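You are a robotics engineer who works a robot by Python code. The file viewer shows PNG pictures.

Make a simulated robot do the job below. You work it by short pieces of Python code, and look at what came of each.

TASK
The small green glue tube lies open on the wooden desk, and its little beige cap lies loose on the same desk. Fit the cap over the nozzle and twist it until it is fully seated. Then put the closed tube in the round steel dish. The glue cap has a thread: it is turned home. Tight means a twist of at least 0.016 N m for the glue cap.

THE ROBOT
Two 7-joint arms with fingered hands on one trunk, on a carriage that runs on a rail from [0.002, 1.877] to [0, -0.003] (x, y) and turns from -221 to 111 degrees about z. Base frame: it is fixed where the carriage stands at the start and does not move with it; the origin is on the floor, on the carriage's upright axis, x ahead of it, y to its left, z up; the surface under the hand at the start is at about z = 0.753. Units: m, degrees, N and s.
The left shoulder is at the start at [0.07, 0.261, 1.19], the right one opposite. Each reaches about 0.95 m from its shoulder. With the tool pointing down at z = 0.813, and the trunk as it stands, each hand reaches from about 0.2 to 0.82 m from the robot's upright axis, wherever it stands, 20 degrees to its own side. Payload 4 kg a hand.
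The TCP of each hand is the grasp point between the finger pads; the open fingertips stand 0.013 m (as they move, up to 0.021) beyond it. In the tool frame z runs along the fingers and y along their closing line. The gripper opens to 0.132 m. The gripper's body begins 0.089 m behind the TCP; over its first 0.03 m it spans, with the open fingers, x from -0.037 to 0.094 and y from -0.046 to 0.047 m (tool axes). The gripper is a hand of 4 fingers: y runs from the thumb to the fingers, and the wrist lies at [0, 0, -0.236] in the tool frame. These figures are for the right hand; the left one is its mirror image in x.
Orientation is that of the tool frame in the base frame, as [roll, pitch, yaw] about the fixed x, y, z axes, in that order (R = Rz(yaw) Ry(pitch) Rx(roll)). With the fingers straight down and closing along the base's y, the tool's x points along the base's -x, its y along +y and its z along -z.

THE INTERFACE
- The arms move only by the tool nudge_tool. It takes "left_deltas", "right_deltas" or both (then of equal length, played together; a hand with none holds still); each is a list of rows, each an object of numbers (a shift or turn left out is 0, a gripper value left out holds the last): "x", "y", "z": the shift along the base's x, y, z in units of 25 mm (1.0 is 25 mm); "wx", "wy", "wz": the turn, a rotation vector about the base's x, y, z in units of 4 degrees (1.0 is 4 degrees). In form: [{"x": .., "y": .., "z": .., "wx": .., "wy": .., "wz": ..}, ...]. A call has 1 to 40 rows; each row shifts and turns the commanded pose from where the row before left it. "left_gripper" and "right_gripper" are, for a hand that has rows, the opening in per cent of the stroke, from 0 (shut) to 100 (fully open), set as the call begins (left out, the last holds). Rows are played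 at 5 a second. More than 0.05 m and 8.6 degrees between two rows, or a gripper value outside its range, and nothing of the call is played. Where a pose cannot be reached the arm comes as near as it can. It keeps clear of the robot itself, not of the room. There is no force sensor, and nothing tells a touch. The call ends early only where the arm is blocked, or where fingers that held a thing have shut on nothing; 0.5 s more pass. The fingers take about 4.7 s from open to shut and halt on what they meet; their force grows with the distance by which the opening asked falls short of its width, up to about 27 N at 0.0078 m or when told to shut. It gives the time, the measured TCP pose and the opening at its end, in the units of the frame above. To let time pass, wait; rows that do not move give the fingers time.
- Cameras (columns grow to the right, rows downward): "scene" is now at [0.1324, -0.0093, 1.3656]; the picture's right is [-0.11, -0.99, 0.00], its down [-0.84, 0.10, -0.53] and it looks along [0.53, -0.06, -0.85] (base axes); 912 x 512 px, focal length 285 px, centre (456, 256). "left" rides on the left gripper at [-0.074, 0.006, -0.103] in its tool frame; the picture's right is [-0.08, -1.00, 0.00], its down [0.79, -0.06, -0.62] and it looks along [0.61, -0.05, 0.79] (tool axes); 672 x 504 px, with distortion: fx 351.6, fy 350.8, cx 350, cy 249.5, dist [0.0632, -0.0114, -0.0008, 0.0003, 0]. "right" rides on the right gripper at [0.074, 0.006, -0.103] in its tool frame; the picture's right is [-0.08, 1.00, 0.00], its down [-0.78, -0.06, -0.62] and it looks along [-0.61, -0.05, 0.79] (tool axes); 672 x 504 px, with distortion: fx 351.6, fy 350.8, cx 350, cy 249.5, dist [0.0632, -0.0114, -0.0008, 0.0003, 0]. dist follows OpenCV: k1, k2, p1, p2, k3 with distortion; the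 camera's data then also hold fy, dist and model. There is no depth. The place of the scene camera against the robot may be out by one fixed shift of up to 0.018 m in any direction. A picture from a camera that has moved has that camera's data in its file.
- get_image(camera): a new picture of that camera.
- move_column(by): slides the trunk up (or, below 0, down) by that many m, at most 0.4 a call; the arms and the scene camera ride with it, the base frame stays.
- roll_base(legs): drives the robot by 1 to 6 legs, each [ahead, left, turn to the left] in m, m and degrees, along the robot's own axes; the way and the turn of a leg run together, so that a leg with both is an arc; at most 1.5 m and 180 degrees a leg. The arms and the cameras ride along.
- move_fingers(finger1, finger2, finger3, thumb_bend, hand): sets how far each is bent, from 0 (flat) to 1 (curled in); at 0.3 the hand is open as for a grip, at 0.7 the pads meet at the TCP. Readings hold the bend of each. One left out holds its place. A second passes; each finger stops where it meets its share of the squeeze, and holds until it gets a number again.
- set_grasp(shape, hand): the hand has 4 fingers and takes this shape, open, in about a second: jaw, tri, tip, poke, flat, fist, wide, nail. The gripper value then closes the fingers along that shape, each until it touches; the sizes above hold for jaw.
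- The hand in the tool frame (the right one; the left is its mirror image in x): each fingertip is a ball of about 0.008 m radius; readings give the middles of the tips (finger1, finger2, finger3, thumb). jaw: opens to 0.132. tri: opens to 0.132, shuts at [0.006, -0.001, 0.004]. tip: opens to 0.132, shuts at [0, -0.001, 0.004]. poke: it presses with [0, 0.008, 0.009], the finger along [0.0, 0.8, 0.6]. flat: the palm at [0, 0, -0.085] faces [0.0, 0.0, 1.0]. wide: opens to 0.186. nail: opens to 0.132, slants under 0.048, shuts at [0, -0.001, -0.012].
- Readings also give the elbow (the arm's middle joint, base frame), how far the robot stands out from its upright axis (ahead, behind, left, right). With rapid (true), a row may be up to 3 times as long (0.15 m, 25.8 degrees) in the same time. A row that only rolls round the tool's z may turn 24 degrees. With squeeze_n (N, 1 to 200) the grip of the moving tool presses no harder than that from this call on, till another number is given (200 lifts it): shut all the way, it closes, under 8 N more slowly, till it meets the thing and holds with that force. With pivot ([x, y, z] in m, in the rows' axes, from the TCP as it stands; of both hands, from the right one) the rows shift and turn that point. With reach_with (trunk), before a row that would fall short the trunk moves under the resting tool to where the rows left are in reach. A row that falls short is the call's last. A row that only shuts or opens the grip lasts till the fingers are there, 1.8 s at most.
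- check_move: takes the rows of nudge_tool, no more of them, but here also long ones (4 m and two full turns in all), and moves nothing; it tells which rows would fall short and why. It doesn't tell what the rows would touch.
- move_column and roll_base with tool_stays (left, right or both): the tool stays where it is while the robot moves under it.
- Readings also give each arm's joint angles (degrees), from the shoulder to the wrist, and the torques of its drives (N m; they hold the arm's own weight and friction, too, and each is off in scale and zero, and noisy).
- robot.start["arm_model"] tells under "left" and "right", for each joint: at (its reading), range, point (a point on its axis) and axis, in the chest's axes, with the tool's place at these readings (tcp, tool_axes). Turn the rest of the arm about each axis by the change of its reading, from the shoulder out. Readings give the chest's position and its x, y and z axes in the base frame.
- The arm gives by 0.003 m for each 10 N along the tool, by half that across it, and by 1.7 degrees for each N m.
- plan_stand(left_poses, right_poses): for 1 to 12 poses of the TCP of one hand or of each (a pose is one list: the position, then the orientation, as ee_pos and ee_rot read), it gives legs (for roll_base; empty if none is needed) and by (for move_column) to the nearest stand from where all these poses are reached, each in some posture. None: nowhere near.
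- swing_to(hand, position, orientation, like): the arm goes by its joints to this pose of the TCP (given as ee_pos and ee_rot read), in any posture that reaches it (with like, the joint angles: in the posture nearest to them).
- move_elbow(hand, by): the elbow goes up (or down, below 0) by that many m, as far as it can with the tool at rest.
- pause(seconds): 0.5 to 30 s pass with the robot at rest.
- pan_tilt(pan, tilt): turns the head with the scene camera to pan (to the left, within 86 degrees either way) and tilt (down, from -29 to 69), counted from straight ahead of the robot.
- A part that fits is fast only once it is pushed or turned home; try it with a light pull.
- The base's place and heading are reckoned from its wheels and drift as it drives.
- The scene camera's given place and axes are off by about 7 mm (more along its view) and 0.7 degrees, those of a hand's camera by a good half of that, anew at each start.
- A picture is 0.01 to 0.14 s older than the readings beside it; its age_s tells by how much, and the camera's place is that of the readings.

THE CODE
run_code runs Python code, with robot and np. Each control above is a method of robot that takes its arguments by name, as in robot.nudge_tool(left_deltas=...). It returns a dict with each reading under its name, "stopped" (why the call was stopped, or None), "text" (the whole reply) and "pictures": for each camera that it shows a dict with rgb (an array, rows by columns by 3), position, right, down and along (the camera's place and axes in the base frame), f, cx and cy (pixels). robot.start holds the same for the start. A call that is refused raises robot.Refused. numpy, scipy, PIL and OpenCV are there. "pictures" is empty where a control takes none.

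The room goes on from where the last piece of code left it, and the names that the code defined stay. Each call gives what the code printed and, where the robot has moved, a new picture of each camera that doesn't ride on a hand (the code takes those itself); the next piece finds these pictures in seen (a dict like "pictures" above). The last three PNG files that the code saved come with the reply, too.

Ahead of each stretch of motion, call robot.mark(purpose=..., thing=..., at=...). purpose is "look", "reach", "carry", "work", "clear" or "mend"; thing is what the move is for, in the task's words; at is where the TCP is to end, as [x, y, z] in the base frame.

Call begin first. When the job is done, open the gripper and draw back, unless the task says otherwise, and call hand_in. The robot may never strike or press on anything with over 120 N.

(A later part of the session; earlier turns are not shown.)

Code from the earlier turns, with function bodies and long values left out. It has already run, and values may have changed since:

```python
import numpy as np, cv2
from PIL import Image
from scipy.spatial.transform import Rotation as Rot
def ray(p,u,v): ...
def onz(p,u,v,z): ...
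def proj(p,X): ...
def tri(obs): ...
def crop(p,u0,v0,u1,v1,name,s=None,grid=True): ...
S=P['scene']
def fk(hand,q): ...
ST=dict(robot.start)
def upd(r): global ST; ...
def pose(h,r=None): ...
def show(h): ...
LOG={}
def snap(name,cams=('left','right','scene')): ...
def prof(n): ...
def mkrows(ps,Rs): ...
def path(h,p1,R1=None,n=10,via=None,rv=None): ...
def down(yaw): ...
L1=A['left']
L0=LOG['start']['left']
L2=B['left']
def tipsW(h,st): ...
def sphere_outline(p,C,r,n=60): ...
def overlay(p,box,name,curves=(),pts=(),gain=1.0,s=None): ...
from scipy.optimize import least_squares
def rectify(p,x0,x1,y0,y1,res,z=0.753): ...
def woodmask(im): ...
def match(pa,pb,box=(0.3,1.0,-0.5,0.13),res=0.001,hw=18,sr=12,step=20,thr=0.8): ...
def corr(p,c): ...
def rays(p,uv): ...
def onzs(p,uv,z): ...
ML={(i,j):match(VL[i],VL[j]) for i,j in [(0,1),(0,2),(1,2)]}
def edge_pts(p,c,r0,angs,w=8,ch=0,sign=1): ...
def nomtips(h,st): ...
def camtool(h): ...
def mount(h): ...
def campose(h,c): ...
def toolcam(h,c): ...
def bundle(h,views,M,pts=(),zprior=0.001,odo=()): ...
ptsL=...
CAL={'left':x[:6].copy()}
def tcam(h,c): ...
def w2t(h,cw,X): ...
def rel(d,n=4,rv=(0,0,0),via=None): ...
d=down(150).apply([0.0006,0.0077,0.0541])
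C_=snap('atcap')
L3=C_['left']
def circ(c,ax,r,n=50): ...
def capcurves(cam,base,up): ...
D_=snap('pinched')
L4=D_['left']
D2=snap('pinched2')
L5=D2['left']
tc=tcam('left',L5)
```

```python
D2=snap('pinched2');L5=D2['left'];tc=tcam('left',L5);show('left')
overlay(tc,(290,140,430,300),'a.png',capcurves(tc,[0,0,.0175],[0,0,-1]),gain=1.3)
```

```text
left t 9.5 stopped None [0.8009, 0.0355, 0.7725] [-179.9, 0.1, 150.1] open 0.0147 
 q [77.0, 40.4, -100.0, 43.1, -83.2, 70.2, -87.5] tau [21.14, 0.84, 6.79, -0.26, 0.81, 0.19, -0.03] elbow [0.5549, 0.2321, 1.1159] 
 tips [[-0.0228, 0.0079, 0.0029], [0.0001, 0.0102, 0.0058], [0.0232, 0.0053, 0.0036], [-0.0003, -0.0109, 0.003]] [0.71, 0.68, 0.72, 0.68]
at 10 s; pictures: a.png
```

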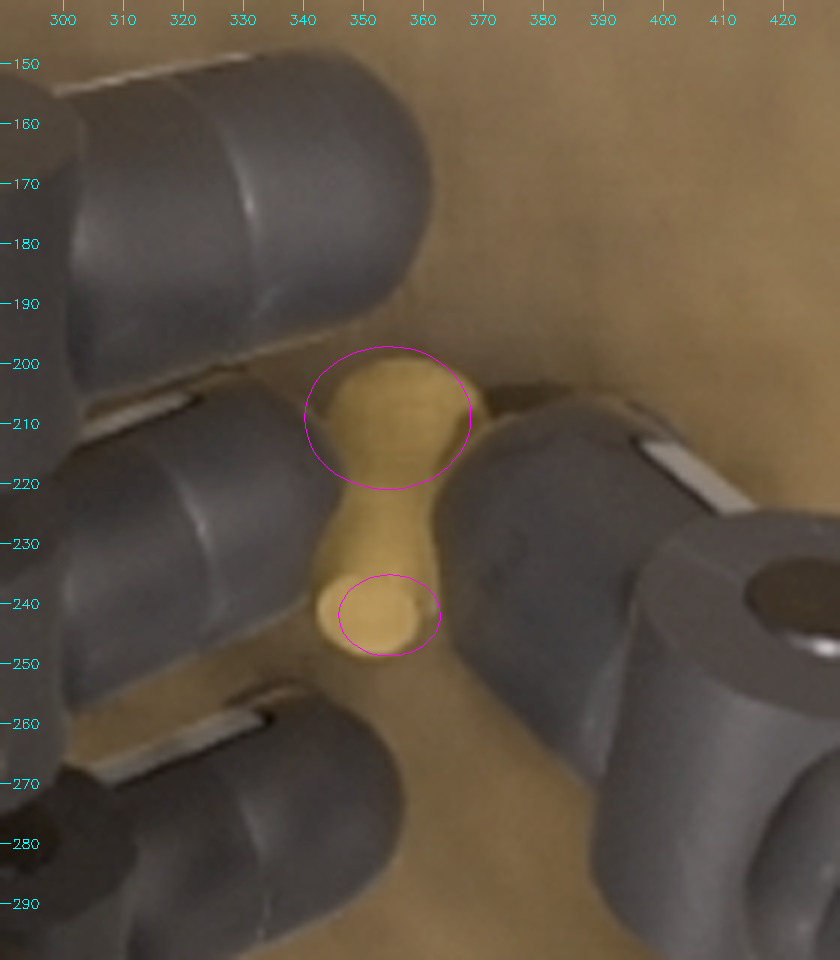

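```python
robot.mark(purpose='carry',thing='beige cap',at=[0.7995,0.036,0.80])
r=upd(robot.nudge_tool(left_deltas=rel([0,0,.03],5)))
show('left')
E_=snap('lifted');L6=E_['left'];tc=tcam('left',L6)
overlay(tc,(290,140,430,300),'a.png',capcurves(tc,[0,0,.0175],[0,0,-1]),gain=1.3)
```

```text
left t 10.8 stopped None [0.8001, 0.0358, 0.8007] [-179.9, 0.2, 150.1] open 0.0147 
 q [80.9, 41.9, -102.4, 46.5, -82.0, 71.9, -85.9] tau [21.08, -0.21, 7.27, -0.75, 0.99, 0.25, 0.03] elbow [0.5573, 0.2429, 1.1357] 
 tips [[-0.0228, 0.0079, 0.0029], [0.0001, 0.0102, 0.0058], [0.0232, 0.0053, 0.0036], [-0.0003, -0.0109, 0.003]] [0.71, 0.68, 0.72, 0.68]
at 11 s; pictures: scene, a.png
```

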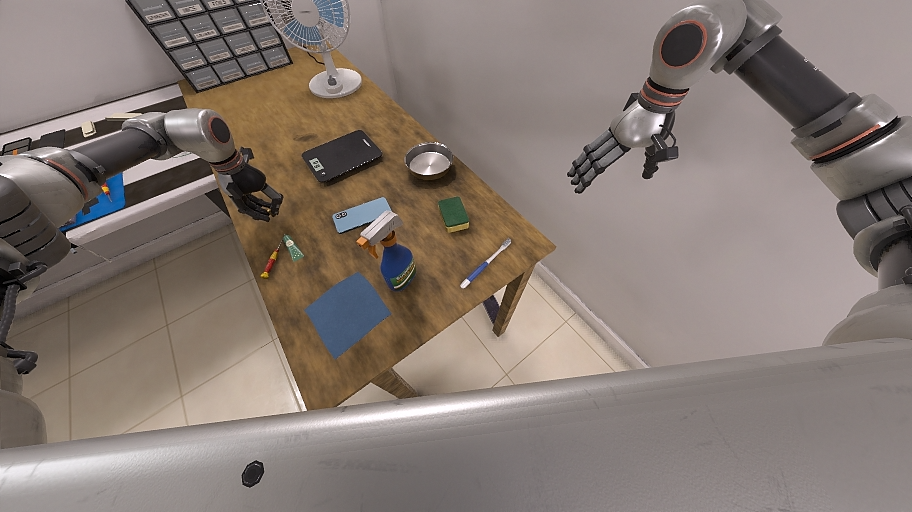

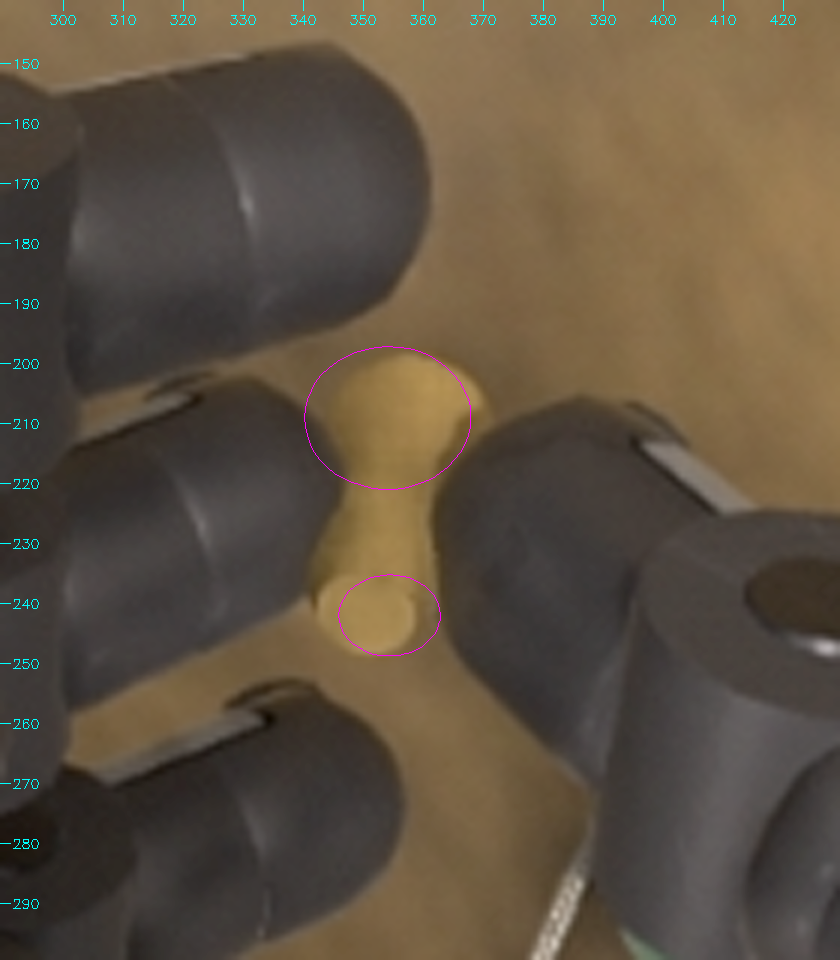

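```python
robot.mark(purpose='look',thing='beige cap',at=[0.7995,0.036,0.80])
r=upd(robot.move_fingers(finger1=0.5,hand='left'));print(r['text'][:300])
show('left')
E_=snap('lifted2');L7=E_['left'];tc=tcam('left',L7)
overlay(tc,(270,140,430,300),'a.png',capcurves(tc,[0,0,.0175],[0,0,-1]),gain=1.3)
```

```text
t: 11.7
left_ee_pos: [0.8, 0.036, 0.8003]
left_ee_rot: [180.0, 0.0, 150.0]
left_opening: 0.0189
left_shape: fingers
left_bend: [0.67, 0.68, 0.72, 0.68]
left_fingertips: [[-0.0228, 0.014, 0.0046], [0.0001, 0.0102, 0.0058], [0.0232, 0.0053, 0.0036], [-0.0003, -0.0109, 0.003]]
left_joint angles: [80.8,
left t 11.7 stopped None [0.8, 0.036, 0.8003] [180.0, 0.0, 150.0] open 0.0189 
 q [80.8, 41.9, -102.4, 46.4, -82.0, 71.9, -85.9] tau [21.46, 0.46, 7.68, -0.08, 0.85, 0.16, 0.05] elbow [0.5573, 0.2429, 1.1357] 
 tips [[-0.0228, 0.014, 0.0046], [0.0001, 0.0102, 0.0058], [0.0232, 0.0053, 0.0036], [-0.0003, -0.0109, 0.003]] [0.67, 0.68, 0.72, 0.68]
at 12 s; pictures: scene, a.png
```

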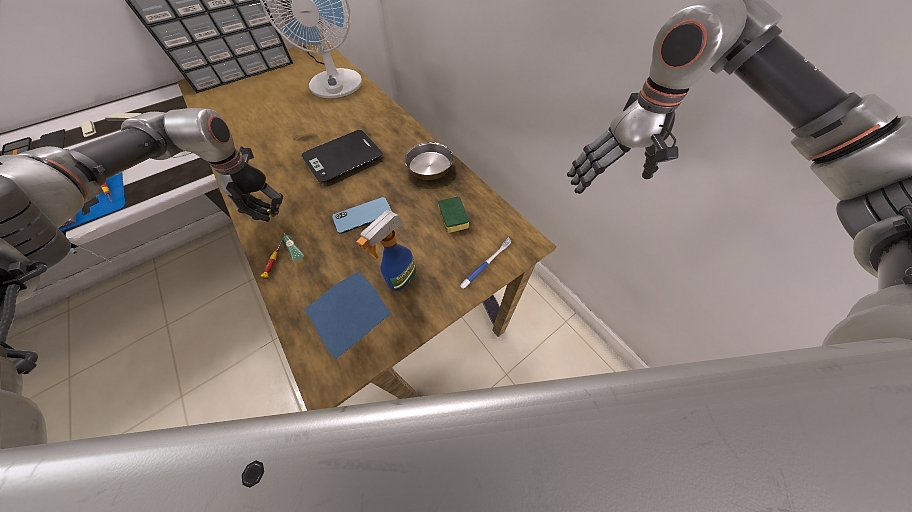

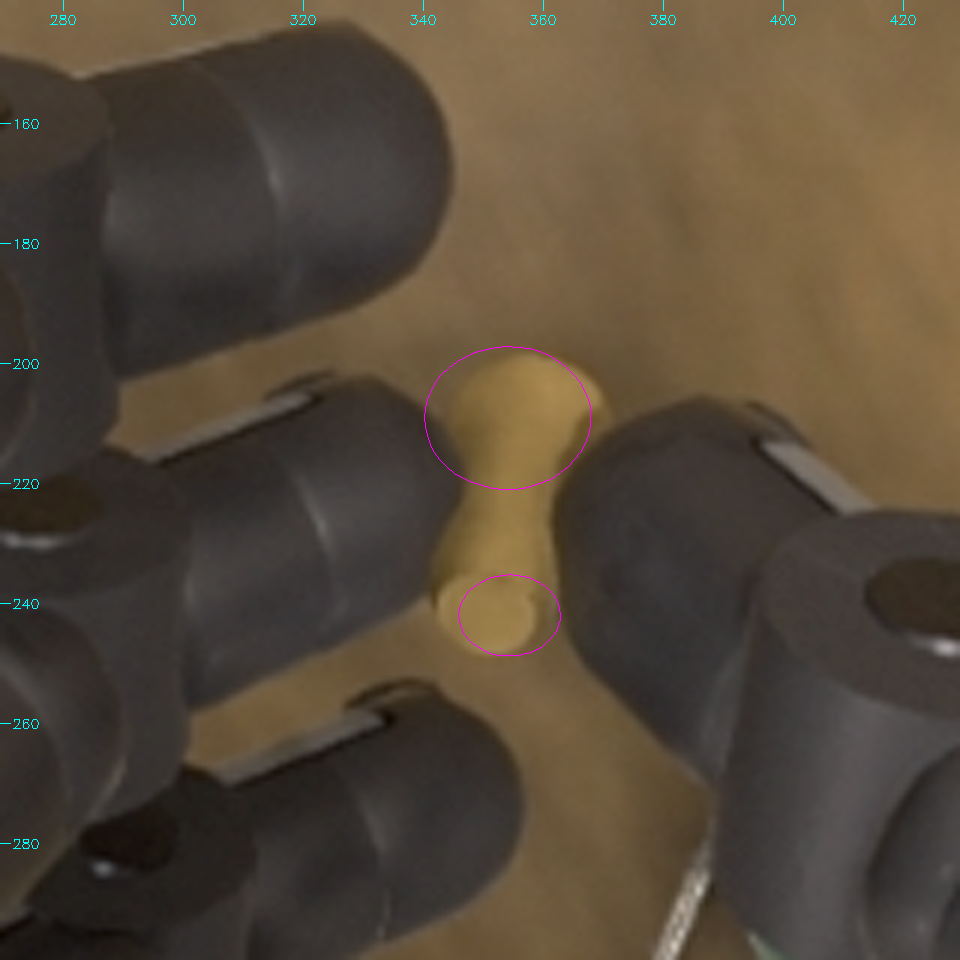

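```python
VL=[L0,L1,L2,L3]
ML[(2,3)]=match(L2,L3,box=(0.6,0.95,-0.2,0.14),res=0.0007,step=16);ML[(1,3)]=match(L1,L3)
print({k:len(v) for k,v in ML.items()})
ptsL[0].append((3,354.4,242.2));ptsL[1].append((3,437,399.6));ptsL[2].append((3,481,389));ptsL[3].append((3,403.2,308.6))
ptsL.append([(1,157,100),(2,386.5,250.8),(3,410.5,319.6)])
x,cs=bundle('left',VL,ML,ptsL,odo=(0,));CAL['left']=x[:6].copy();csL=cs
for ob in ptsL: print(tri([(cs[i],u,v) for i,u,v in ob])[0])
print('sd tip',tri([(cs[1],151.3,105),(cs[2],374.3,251.8),(cs[3],394.6,318)]),'sd shaft',tri([(cs[0],553.5,20),(cs[2],358,297)]))
tail=(tri([(cs[i],u,v) for i,u,v in ptsL[1]])[0]+tri([(cs[i],u,v) for i,u,v in ptsL[2]])[0])/2
tip=tri([(cs[i],u,v) for i,u,v in ptsL[3]])[0];nk=tri([(cs[i],u,v) for i,u,v in ptsL[4]])[0]
ax=(tip-tail)/np.linalg.norm(tip-tail);print(ax,np.linalg.norm(tip-tail),np.linalg.norm(tip-nk))
def ell(c,a,b,n=50):
    t=np.linspace(0,2*np.pi,n);return c+np.outer(np.cos(t),a)+np.outer(np.sin(t),b)
sy=np.cross([0,0,1],ax);sy/=np.linalg.norm(sy);sz=np.cross(ax,sy)
def tubecurves(cam,nk,ax,sy):
    sz=np.cross(ax,sy)
    return [proj(cam,np.array([nk,nk+ax*.0107])),proj(cam,circ(nk,ax,.0034)),proj(cam,circ(nk-ax*.0065,ax,.0034)),proj(cam,ell(nk-ax*.0095,sy*.0098,sz*.0072)),proj(cam,np.array([nk-ax*.0877+sy*.0141,nk-ax*.0877-sy*.0141]))]
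overlay(cs[3],(375,300,490,410),'a.png',tubecurves(cs[3],nk,ax,sy),gain=1.4)
overlay(cs[1],(135,80,245,190),'b.png',tubecurves(cs[1],nk,ax,sy),gain=1.4)
def ikpath(h,q,poses,heading,chest=(0,0,1.19)):
    Rc=Rot.from_euler('z',heading,degrees=True);q=np.array(q,float);out=[]
    for p,Rm in poses:
        pt=Rc.inv().apply(np.array(p)-chest);Rt=(Rc.inv()*Rm).as_matrix()
        for it in range(15):
            t,Rq,_=fk(h,q);e=np.r_[pt-t,0.3*Rot.from_matrix(Rt@Rq.T).as_rotvec()]
            if np.linalg.norm(e)<1e-5: break
            J=np.zeros((6,7))
            for k in range(7):
                q2=q.copy();q2[k]+=.01;t2,R2,_=fk(h,q2);J[:,k]=np.r_[t2-t,.3*Rot.from_matrix(R2@Rq.T).as_rotvec()]/.01
            q+=np.clip(J.T@np.linalg.solve(J@J.T+1e-9*np.eye(6),e),-10,10)
        out.append((q.copy(),Rc.apply(fk(h,q)[2])+chest,np.linalg.norm(e)))
    return out
def interp(p0,R0,p1,R1,n=15,spin=0):
    R1b=R1*Rot.from_euler('z',-spin,degrees=True);rv=(R1b*R0.inv()).as_rotvec()
    return [(np.array(p0)+(np.array(p1)-p0)*a,Rot.from_rotvec(rv*a)*R0*Rot.from_euler('z',spin*a,degrees=True)) for a in prof(n)]
def Vconf(az,el):
    a,e=np.radians([az,el]);hz=np.array([np.cos(a),np.sin(a),0]);up=np.array([0,0,1.])
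    n=hz*np.cos(e)+up*np.sin(e);z=hz*np.sin(e)-up*np.cos(e)
    return n,Rot.from_matrix(np.stack([n,np.cross(z,n),z],1))
n,RR=Vconf(95,55)
pr0=Rot.from_euler('z',15,degrees=True).apply([0.5206,-0.3662,0.973])
o=ikpath('right',ST['right_joint angles'],interp(pr0,down(195),[.70,.035,.85],down(0))+interp(np.array([.70,.035,.85]),down(0),[.70,.035,.766],down(0),3),15)
print('R grasp',o[-1][0],o[-1][1][[3,5]],o[-1][2])
o2=ikpath('right',o[-1][0],interp(np.array([.70,.035,.766]),down(0),[.63,.0,.87],RR),15);print('R asm',o2[-1][0],o2[-1][1][[3,5]])
zR=RR.apply([0,0,1]);yR=RR.apply([0,1,0])
RL=Rot.from_matrix(np.stack([-yR,np.cross(-n,-yR),-n],1))
o3=ikpath('left',robot.start['left_joint angles'],interp(Rot.from_euler('z',15,degrees=True).apply([.653,.222,.995]),down(195),np.array([.63,0,.87])+n*.06,RL),15);print('L asm (camera ahead)',o3[-1][0],o3[-1][1][[3,5]])
```

```text
{(0, 1): 52, (0, 2): 15, (1, 2): 15, (2, 3): 39, (1, 3): 6}
shift [-1.5303  1.1339 -1.8202] rot [ 0.1422 -0.016  -0.3442] dz -0.22176906489381834 dr [-0.6376 -0.6157] sd [0.3392 0.2318 0.3486 1.3672 1.7242 1.4208 0.756 ] rms 0.6696706713096293
[0.7998 0.0363 0.7748]
[0.648  0.048  0.7538]
[0.6484 0.0197 0.7536]
[0.7461 0.0358 0.7619]
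[0.7355 0.0358 0.7605]
sd tip (array([0.7346, 0.0444, 0.7565]), [0.0015733186230309619, 0.0007248655597790984, 0.000865578277861398]) sd shaft (array([0.7061, 0.0684, 0.7598]), [0.000314274706337529, 0.0003142747063376094])
[0.9963 0.0201 0.0838] 0.09828934952489413 0.010735246541147492
R grasp [  68.9636   15.4741  -76.3589   44.3673 -109.694    80.8909  -46.9587] [[ 0.4869 -0.2123  1.0652]
 [ 0.7     0.0349  1.0024]] 1.366239300078664e-06
R asm [  45.3896   45.6447  -55.9746   78.9741  -66.6467   57.3474 -163.2973] [[ 0.4032 -0.4192  1.0066]
 [ 0.6469 -0.1929  1.0056]]
L asm (camera ahead) [ 79.0808   6.0753 -88.4543  54.2455 -69.052   63.8438 -60.1204] [[0.3526 0.3733 1.1201]
 [0.6152 0.1694 1.1128]]
at 12 s; pictures: a.png, b.png
```

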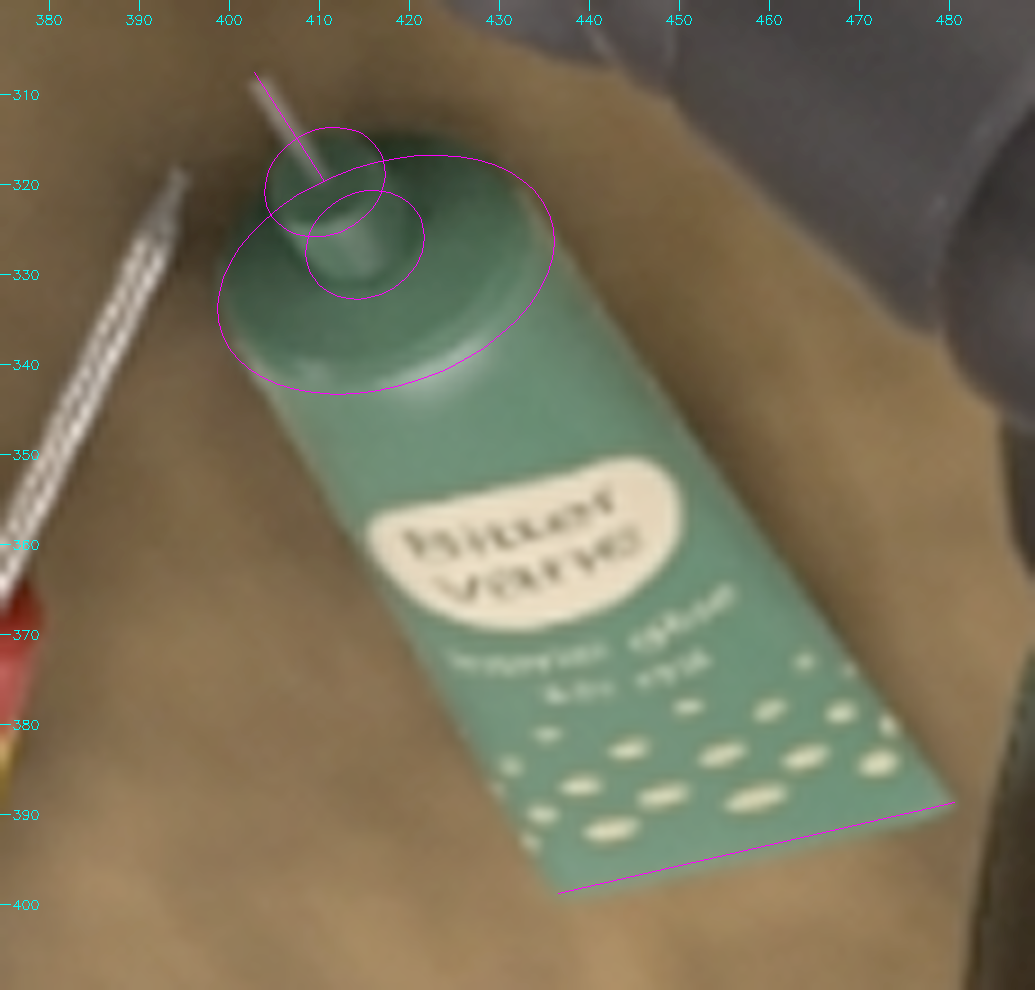

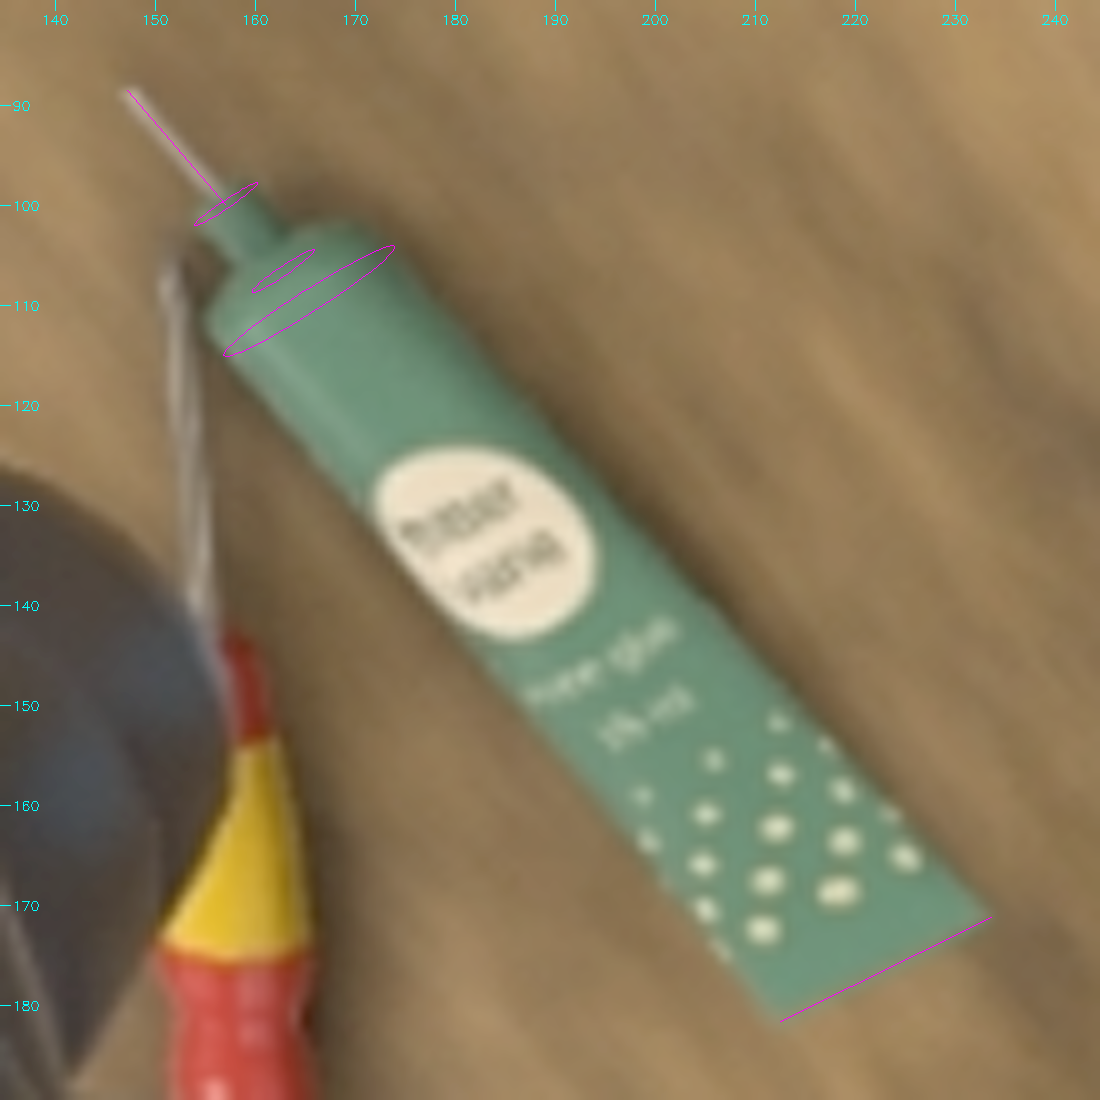

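```python
def swivel(pts):
    s,e,w=pts[1],pts[3],pts[5];a=(w-s)/np.linalg.norm(w-s);v=(e-s)-a*((e-s)@a);up=np.array([0,0,1.])-a*a[2];up/=np.linalg.norm(up)
    return np.degrees(np.arcsin(v@up/np.linalg.norm(v)))
def iksw(h,q0,p,Rm,heading,sw,chest=(0,0,1.19)):
    Rc=Rot.from_euler('z',heading,degrees=True);pt=Rc.inv().apply(np.array(p)-chest);Rt=(Rc.inv()*Rm).as_matrix()
    def f(q):
        t,Rq,pts=fk(h,q);return np.r_[pt-t,.3*Rot.from_matrix(Rt@Rq.T).as_rotvec(),(swivel(pts)-sw)*.001]
    s=least_squares(f,q0);return s.x,Rc.apply(fk(h,s.x)[2])+chest,np.linalg.norm(s.fun)
BT=np.array([[0.445,-0.11,0.96],[0.46,-0.15,0.96],[0.475,-0.19,0.96]])
def clr(pts,p):
    ch=[pts[1],pts[3],pts[5],np.array(p)];return min(np.linalg.norm(a+(b-a)*t-bt) for a,b in zip(ch,ch[1:]) for t in np.linspace(0,1,30) for bt in BT)
for k in ['start','abovecap','atcap']: print(k,[round(swivel(fk(h,LOG[k]['st'][h+'_joint angles'])[2]),1) for h in ['left','right']])
np.set_printoptions(precision=3)
for H in [12,15,20]:
  for sw in [-18,10,30]:
    q,pts,e=iksw('right',o[-1][0],[.694,.035,.766],down(1),H,sw);print('grasp',H,sw,q.round(),pts[3],round(clr(pts,[.694,.035,.766]),3),round(e,4))
for az,el,p in [(95,55,[.63,0.02,.89]),(85,45,[.59,.03,.90]),(75,45,[.57,.05,.91]),(85,60,[.60,.04,.93])]:
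    n,RR=Vconf(az,el)
    for sw in [-18,10,30]:
        q,pts,e=iksw('right',o2[-1][0],p,RR,15,sw);print(az,el,sw,q.round(),round(clr(pts,p),3),round(e,4))
    yR=RR.apply([0,1,0]);RL=Rot.from_matrix(np.stack([-yR,np.cross(-n,-yR),-n],1))
    q,pts,e=iksw('left',o3[-1][0],np.array(p)+n*.055,RL,15,10);print('   left',q.round(),e)
print('phone',onz(csL[1],290,42,.757),onz(csL[1],313,123,.757))
np.set_printoptions(precision=4)
```

```text
start [np.float64(7.3), np.float64(-18.0)]
abovecap [np.float64(9.8), np.float64(-18.0)]
atcap [np.float64(10.8), np.float64(-18.0)]
grasp 12 -18 [  67.   10.  -68.   41. -118.   84.  -51.] [ 0.469 -0.205  1.053] 0.09 0.0
grasp 12 10 [  79.   10. -106.   40.  -83.   70.  -49.] [ 0.486 -0.2    1.11 ] 0.143 0.0
grasp 12 30 [  87.    7. -132.   42.  -57.   61.  -51.] [ 0.49  -0.183  1.15 ] 0.174 0.0
grasp 15 -18 [  65.   16.  -68.   47. -117.   85.  -48.] [ 0.481 -0.216  1.048] 0.088 0.0
grasp 15 10 [  79.   16. -105.   46.  -85.   70.  -45.] [ 0.5   -0.211  1.113] 0.148 0.0
grasp 15 30 [  88.   12. -131.   47.  -61.   59.  -48.] [ 0.505 -0.191  1.157] 0.184 0.0
grasp 20 -18 [  63.   24.  -66.   56. -117.   86.  -44.] [ 0.498 -0.231  1.041] 0.089 0.0
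grasp 20 10 [  79.   25. -103.   54.  -88.   70.  -41.] [ 0.522 -0.225  1.116] 0.157 0.0
grasp 20 30 [  90.   21. -130.   55.  -65.   58.  -43.] [ 0.528 -0.201  1.167] 0.197 0.0
95 55 -18 [  53.   47.  -66.   81.  -62.   53. -161.] 0.133 0.0
95 55 10 [  81.   50. -113.   86.  -24.   35. -183.] 0.162 0.0
95 55 30 [  99.   44. -141.   94.   14.   28. -211.] 0.173 0.0
   left [  91.    8. -111.   58.  -44.   54.  -67.] 1.234624730998258e-10
85 45 -18 [  53.   48.  -62.   96.  -88.   53. -127.] 0.118 0.0
85 45 10 [  87.   51. -111.   98.  -62.   29. -136.] 0.147 0.0
85 45 30 [ 107.   44. -145.  107.   -9.   10. -179.] 0.147 0.0
   left [  90.   14. -114.   64.  -30.   55.  -86.] 1.5894125839421023e-10
75 45 -18 [  53.   48.  -61.  106. -104.   52. -102.] 0.109 0.0
75 45 10 [  88.   50. -106.  105.  -91.   28.  -97.] 0.125 0.0
75 45 30 [ 108.   42. -137.  106.  -70.    8. -107.] 0.125 0.0
   left [  90.   13. -114.   60.  -29.   66.  -95.] 4.5108388020940385e-10
85 60 -18 [  49.   51.  -62.   96.  -71.   40. -143.] 0.114 0.0
85 60 10 [  85.   54. -116.  103.  -21.   16. -179.] 0.136 0.0
85 60 30 [ 106.   48. -139.  118.   69.    8. -258.] 0.141 0.0
   left [  95.    9. -109.   60.  -47.   65.  -71.] 2.0378089099938115e-07
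phone [ 0.725 -0.097  0.757] [ 0.659 -0.082  0.757]
at 12 s; pictures: none, as the robot has not moved
```

```python
def onplane(p,u,v,p0,nrm):
    o,d=ray(p,u,v);return o+d*((np.array(p0)-o)@nrm)/(d@nrm)
tc=tcam('left',L7)
ctop=onplane(tc,350.8,241.8,[0,0,0],[1,0,0]);cbase=onplane(tc,357.5,209.5,[0,0,0],[1,0,0]);print(ctop,cbase)
cax=(cbase-ctop)/np.linalg.norm(cbase-ctop);print(cax)
def trap(n,k=4):
    v=np.minimum(1,np.minimum(np.arange(1,n+1),np.arange(n,0,-1))/(k+.5));return np.r_[0,np.cumsum(v)]/v.sum()
def seq(p0,R0,p1,R1,n,spin=0,via=None,k=4):
    p0=np.array(p0,float);p1=np.array(p1,float)
    R1b=R1*Rot.from_euler('z',-spin,degrees=True);rv=(R1b*R0.inv()).as_rotvec()
    via=(p0+p1)/2 if via is None else np.array(via)
    return [((1-a)**2*p0+2*a*(1-a)*via+a*a*p1,Rot.from_rotvec(rv*a)*R0*Rot.from_euler('z',spin*a,degrees=True)) for a in trap(n,k)]
def rowsof(sq): return mkrows([s[0] for s in sq],[s[1] for s in sq])
def maxrow(rows): return max(np.hypot(np.hypot(r['x'],r['y']),r['z']) for r in rows)*25,max(np.hypot(np.hypot(r['wx'],r['wy']),r['wz']) for r in rows)*4
def align(a,b):
    a=np.array(a)/np.linalg.norm(a);b=np.array(b)/np.linalg.norm(b);c=np.cross(a,b);s=np.linalg.norm(c)
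    return Rot.identity() if s<1e-12 else Rot.from_rotvec(c/s*np.arctan2(s,a@b))
N,RR=Vconf(88,47);PA=np.array([.59,.035,.89])
yR=RR.apply([0,1,0]);RL=Rot.from_matrix(np.stack([yR,np.cross(-N,yR),-N],1))*Rot.from_euler('z',-20,degrees=True)*align(cax,[0,0,1])
pLs=PA+N*0.21+[0,0.02,-0.02];print(pLs)
sq=seq([.7995,.036,.80],down(150),pLs,RL,32,spin=-220,via=[.76,.07,.96])
print(maxrow(rowsof(sq)))
q=np.array(ST['left_joint angles'])
for p,Rm in sq[::4]:
    q,pts,e=iksw('left',q,p,Rm,-30,10);print(p,q.round(),round(e,4))
for H in [-15,0,15]:
    q,pts,e=iksw('left',q,pLs,RL,H,10);print(H,q.round(),pts[3])
q,pts,e=iksw('left',q,PA+N*.06,RL,15,10);print('asm',q.round())
for a in range(0,331,55):
    q,pts,e=iksw('left',q,PA+N*.06,Rot.from_rotvec(-N*np.radians(a))*RL,15,10);print(a,q.round())
print(robot.check_move(left_deltas=rowsof(sq))['text'])
```

```text
[ 0.      0.0013 -0.0046] [ 0.     -0.0014  0.0177]
[ 0.     -0.1192  0.9929]
[0.595  0.1981 1.0236]
(np.float64(14.563032840280327), np.float64(8.215335166125502))
[0.7995 0.036  0.8   ] [  80.   42. -100.   47.  -84.   73.  -86.] 0.0
[0.7926 0.0419 0.8244] [  82.   47. -101.   53.  -80.   71.  -68.] 0.0
[0.7762 0.0554 0.8654] [  88.   55. -105.   63.  -74.   69.  -36.] 0.0
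[0.7549 0.0726 0.9025] [  94.   63. -109.   72.  -68.   65.   -5.] 0.0
[0.7286 0.0935 0.9359] [ 102.   71. -118.   81.  -61.   62.   24.] 0.0
[0.6974 0.1182 0.9654] [ 122.   79. -137.   89.  -54.   58.   51.] 0.0
[0.6612 0.1466 0.9912] [ 182.   83. -197.   97.  -46.   56.   76.] 0.0
[0.62   0.1787 1.0131] [ 234.   77. -251.  104.  -39.   55.  100.] 0.0
[0.595  0.1981 1.0236] [ 245.   72. -263.  107.  -35.   56.  113.] 0.0
-15 [ 308.  102. -325.   99.  -33.   54.  115.] [0.3151 0.5596 1.228 ]
0 [ 281.  125. -297.   87.  -30.   56.  114.] [0.3069 0.5484 1.2233]
15 [ 276.  151. -293.   69.  -25.   62.  110.] [0.2857 0.5102 1.2157]
asm [ 268.  162. -294.   70.  -27.   47.  112.]
0 [ 268.  162. -294.   70.  -27.   47.  112.]
55 [ 268.  166. -295.   63.  -25.   57.   55.]
110 [ 269.  169. -294.   58.  -30.   63.    5.]
165 [ 271.  168. -292.   61.  -39.   61.  -43.]
220 [ 271.  165. -291.   68.  -45.   53.  -92.]
275 [ 271.  162. -292.   74.  -43.   44. -149.]
330 [ 269.  161. -294.   73.  -32.   43. -214.]
every row is in reach
left fingertips at the last pose, as now bent (base frame): [[0.579, 0.181, 1.037], [0.599, 0.188, 1.028], [0.619, 0.198, 1.02], [0.592, 0.203, 1.015]]
at 12 s; pictures: scene
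```

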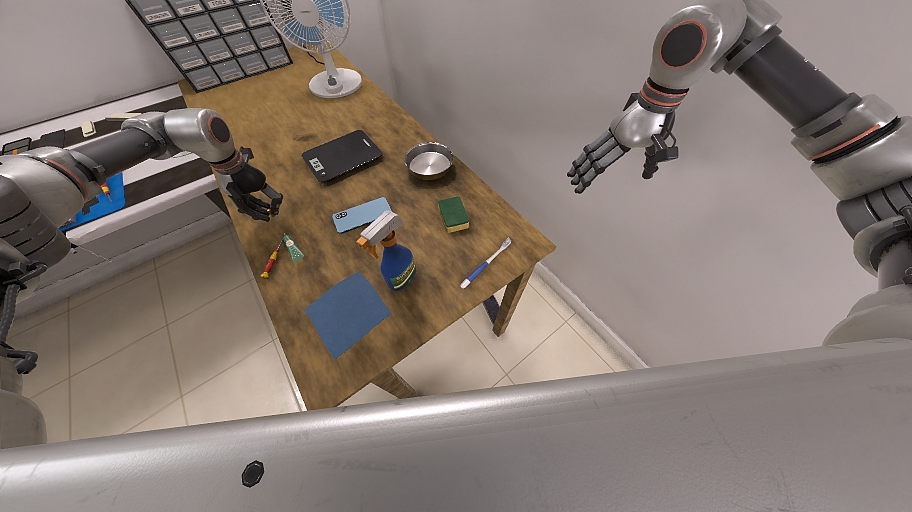

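```python
print('white desk',onz(S,380,130,.75),onz(S,40,160,.75))
robot.mark(purpose='reach',thing='green glue tube',at=[0.694,0.035,0.766])
r=upd(robot.move_elbow(hand='right',by=0.13));show('right')
print(swivel(fk('right',ST['right_joint angles'])[2]))
r=upd(robot.roll_base(legs=[[0,0,45]]));print(r['text'])
F_=snap('turned2')
overlay(tcam('left',F_['left']),(270,140,430,300),'a.png',capcurves(tc,cbase,-cax),gain=1.0)
Image.fromarray(F_['right']['rgb']).save('r.png')
```

```text
white desk [1.07   0.1547 0.75  ] [1.0338 1.2447 0.75  ]
right t 13.4 stopped None [0.266, -0.5775, 0.9736] [-179.9, -0.1, 150.1] open 0.1319 
 q [109.0, 61.7, -112.8, 97.5, -81.9, 83.1, 123.5] tau [16.79, -3.52, 9.15, -1.37, 0.97, 0.19, 0.07] elbow [-0.0616, -0.6324, 1.2457] 
 tips [[0.0225, 0.0739, 0.005], [-0.0006, 0.0739, 0.0055], [-0.0226, 0.0734, 0.0049], [-0.0002, -0.0758, 0.0043]] [0.3, 0.3, 0.3, 0.3]
9.48640423347353
t: 16.5
left_ee_pos: [0.5391, 0.5917, 0.8013]
left_ee_rot: [-180.0, 0.0, -164.8]
left_opening: 0.0363
left_shape: fingers
left_bend: [0.53, 0.71, 0.72, 0.69]
left_fingertips: [[-0.0231, 0.0366, 0.0046], [0.0, 0.0055, 0.0054], [0.0232, 0.0053, 0.0036], [0.0005, -0.0089, 0.0016]]
left_joint angles: [81.3, 41.9, -103.6, 46.5, -81.1, 71.4, -86.0]
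left_joint torques: [21.23, 0.47, 7.28, -0.44, 0.84, 0.12, 0.03]
left_elbow: [0.2247, 0.5662, 1.137]
right_ee_pos: [0.5981, -0.2181, 0.9734]
right_ee_rot: [179.9, 0.0, -164.8]
right_opening: 0.1319
right_shape: jaw
right_bend: [0.3, 0.3, 0.3, 0.3]
right_fingertips: [[0.0225, 0.0739, 0.005], [-0.0006, 0.0739, 0.0055], [-0.0226, 0.0734, 0.0049], [-0.0002, -0.0758, 0.0043]]
right_joint angles: [108.9, 61.8, -112.6, 97.5, -82.0, 83.1, 123.4]
right_joint torques: [17.65, -3.42, 9.09, -1.17, 0.93, 0.02, 0.11]
right_elbow: [0.4075, -0.4851, 1.2432]
trunk travel left (down, up): [-0.668, 0.272]
robot x, y, heading: [-0.0021, 0.0052, 15.0]
stands out: [0.775, 0.218, 2.047, 0.653]
chest position: [-0.0, -0.0011, 1.1901]
chest axes: [[0.9654, 0.2606, 0.0], [-0.2606, 0.9654, 0.0002], [0.0, -0.0002, 1.0]]
head pan, tilt: [-6.5, 57.9]
at 16 s; pictures: scene, a.png, r.png
```

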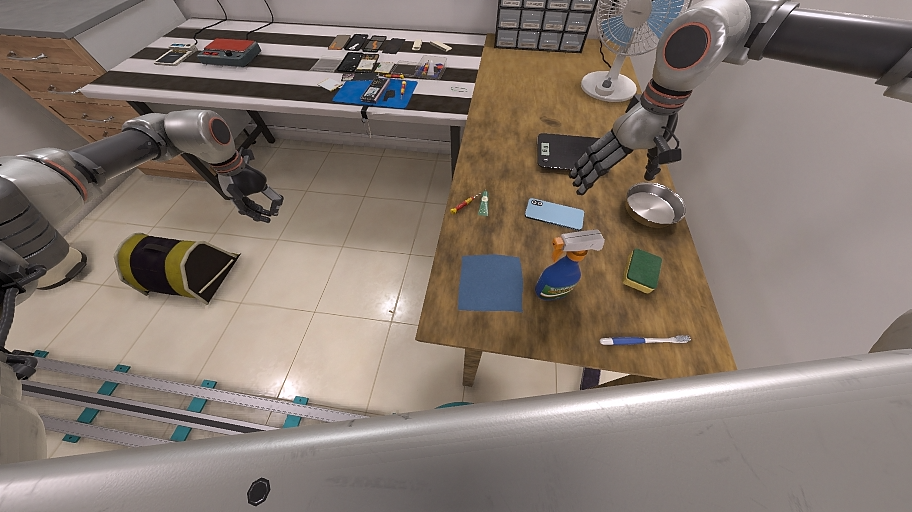

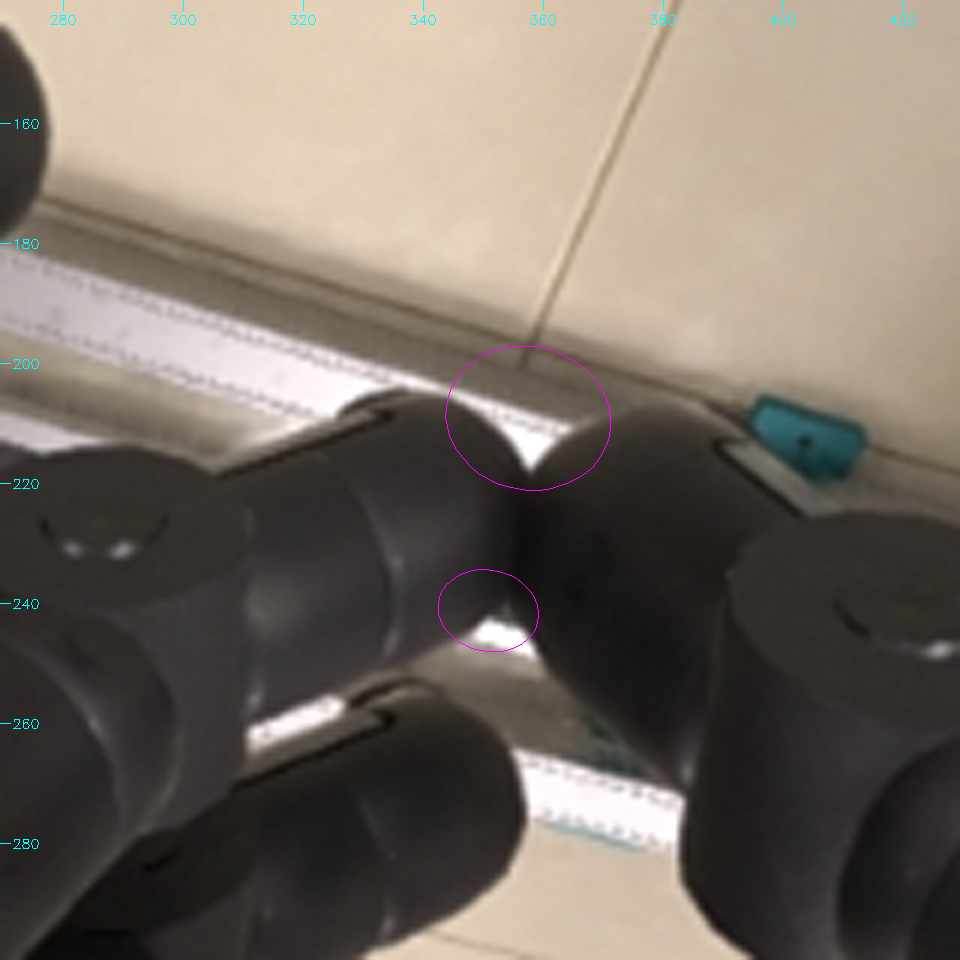

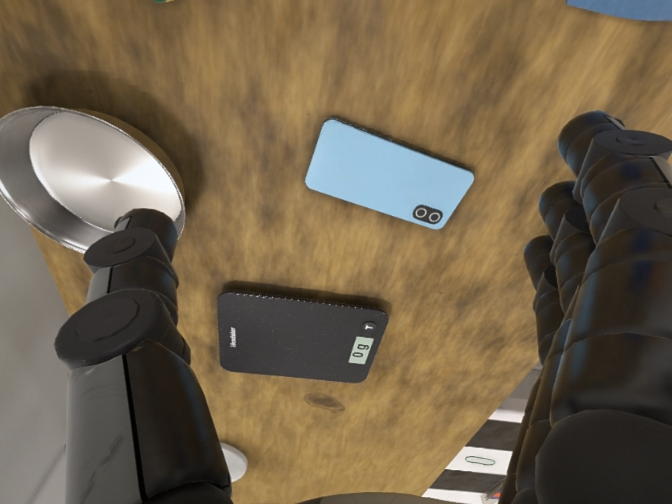

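```python
S2=F_['scene']
crop(S2,400,90,620,330,'a.png',s=5)
crop(S2,140,140,460,440,'b.png',s=4)
crop(F_['left'],0,0,672,504,'c.png',s=2)
```

```text
at 16 s; pictures: a.png, b.png, c.png
```

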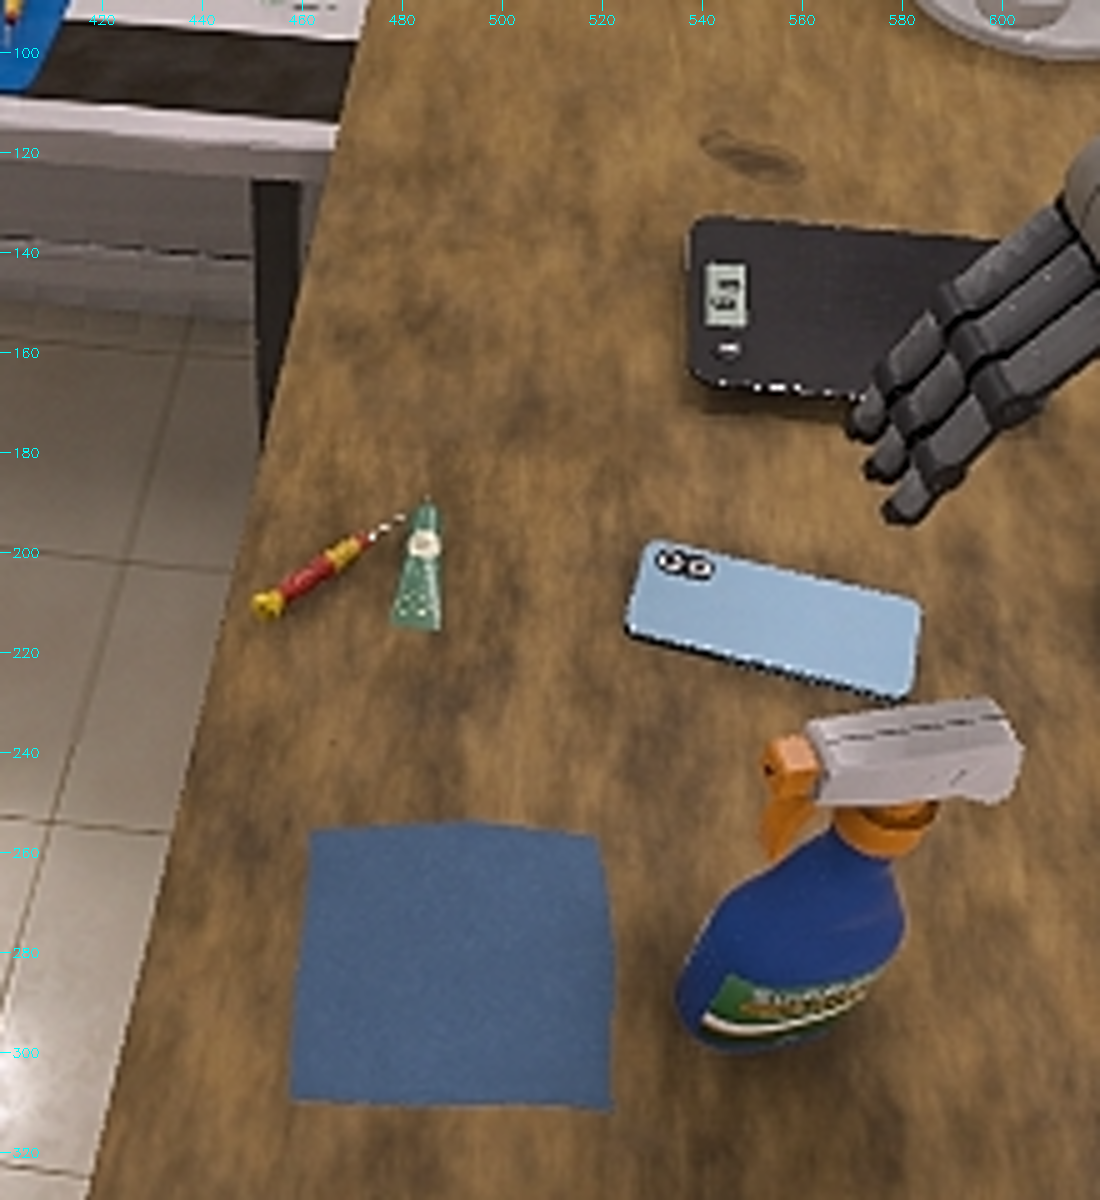

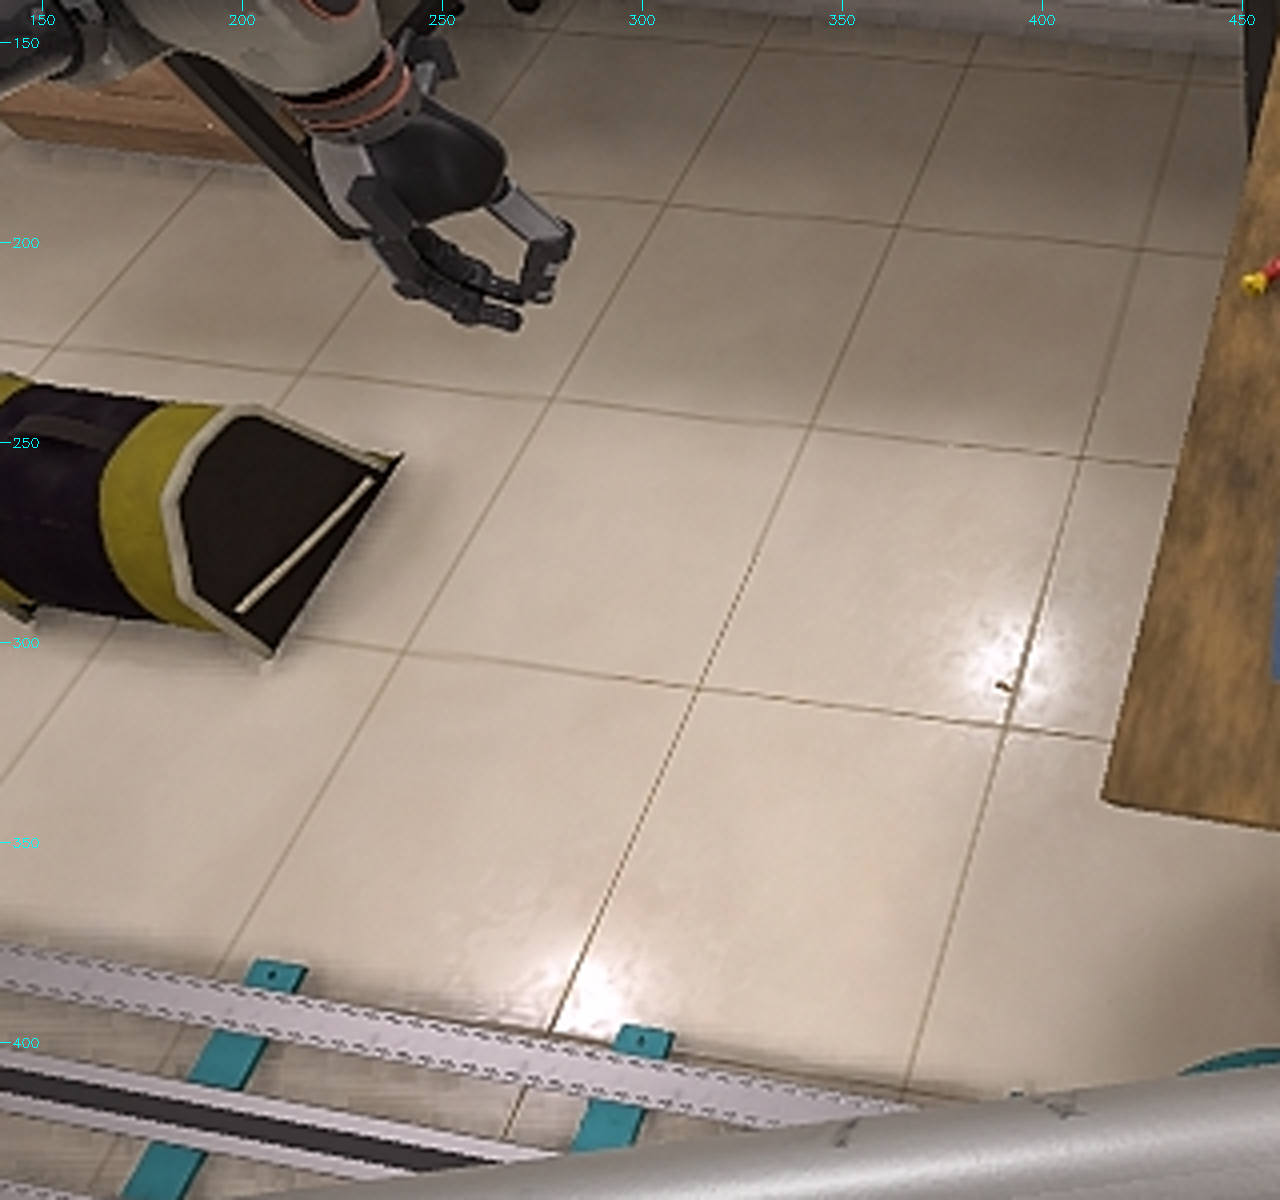

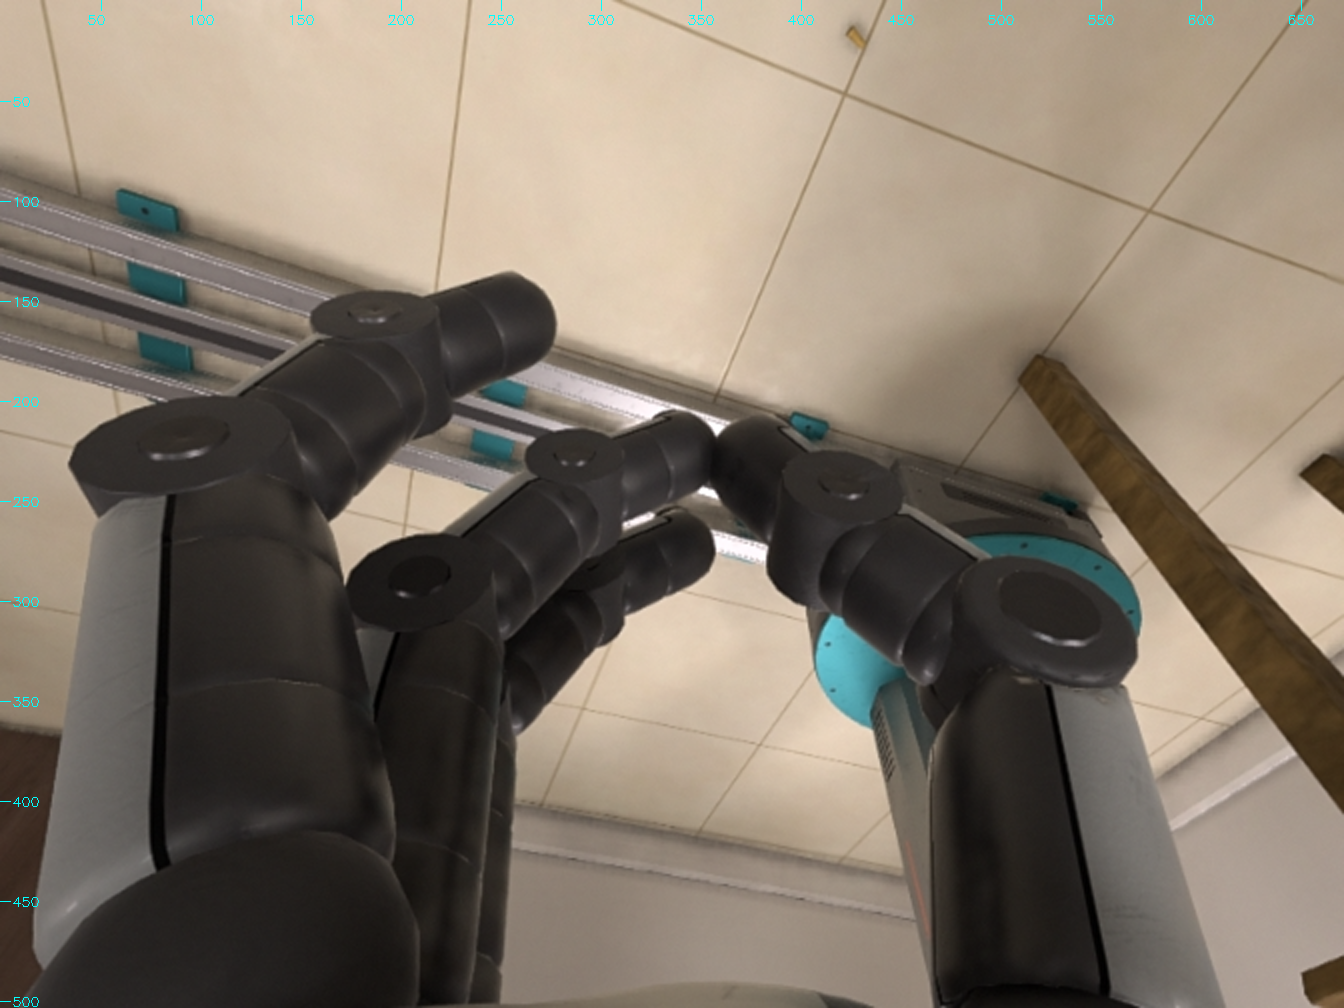

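```python
LF=corr(F_['left'],CAL['left'])
crop(LF,410,2,445,35,'a.png')
print(onz(LF,427.3,18.3,0.005),onz(S2,390.5,310.8,0.005))
print(tri([(LF,427.3,18.3),(S2,390.5,310.8)]))
print('leg',onz(LF,515,182,0),'bag',onz(S2,240,253,0),onz(S2,207,304,0),'rail',onz(S2,300,397,0),onz(S2,330,412,0.02))
Rr=robot.plan_stand(left_poses=[[0.6,0.43,0.01,180,0,70],[0.6,0.43,0.15,180,0,70]]);print(Rr['text'])
Image.fromarray(rectify(LF,0.55,0.67,0.37,0.49,0.00015,z=0.005)[0][::-1,::-1]).save('b.png')
```

```text
[0.5851 0.441  0.005 ] [0.604 0.431 0.005]
(array([0.5936, 0.4355, 0.0101]), [0.010514655293130245, 0.010514655293130365])
leg [0.328  0.0305 0.    ] bag [0.8143 1.3757 0.    ] [0.5005 1.3723 0.    ] rail [0.1663 0.7129 0.    ] [0.1314 0.555  0.02  ]
legs: [[0.0279, 0.1033, 0.0], [0.0, 0.0, -30.0]]
by: -0.6
at 16 s; pictures: scene, a.png, b.png
```

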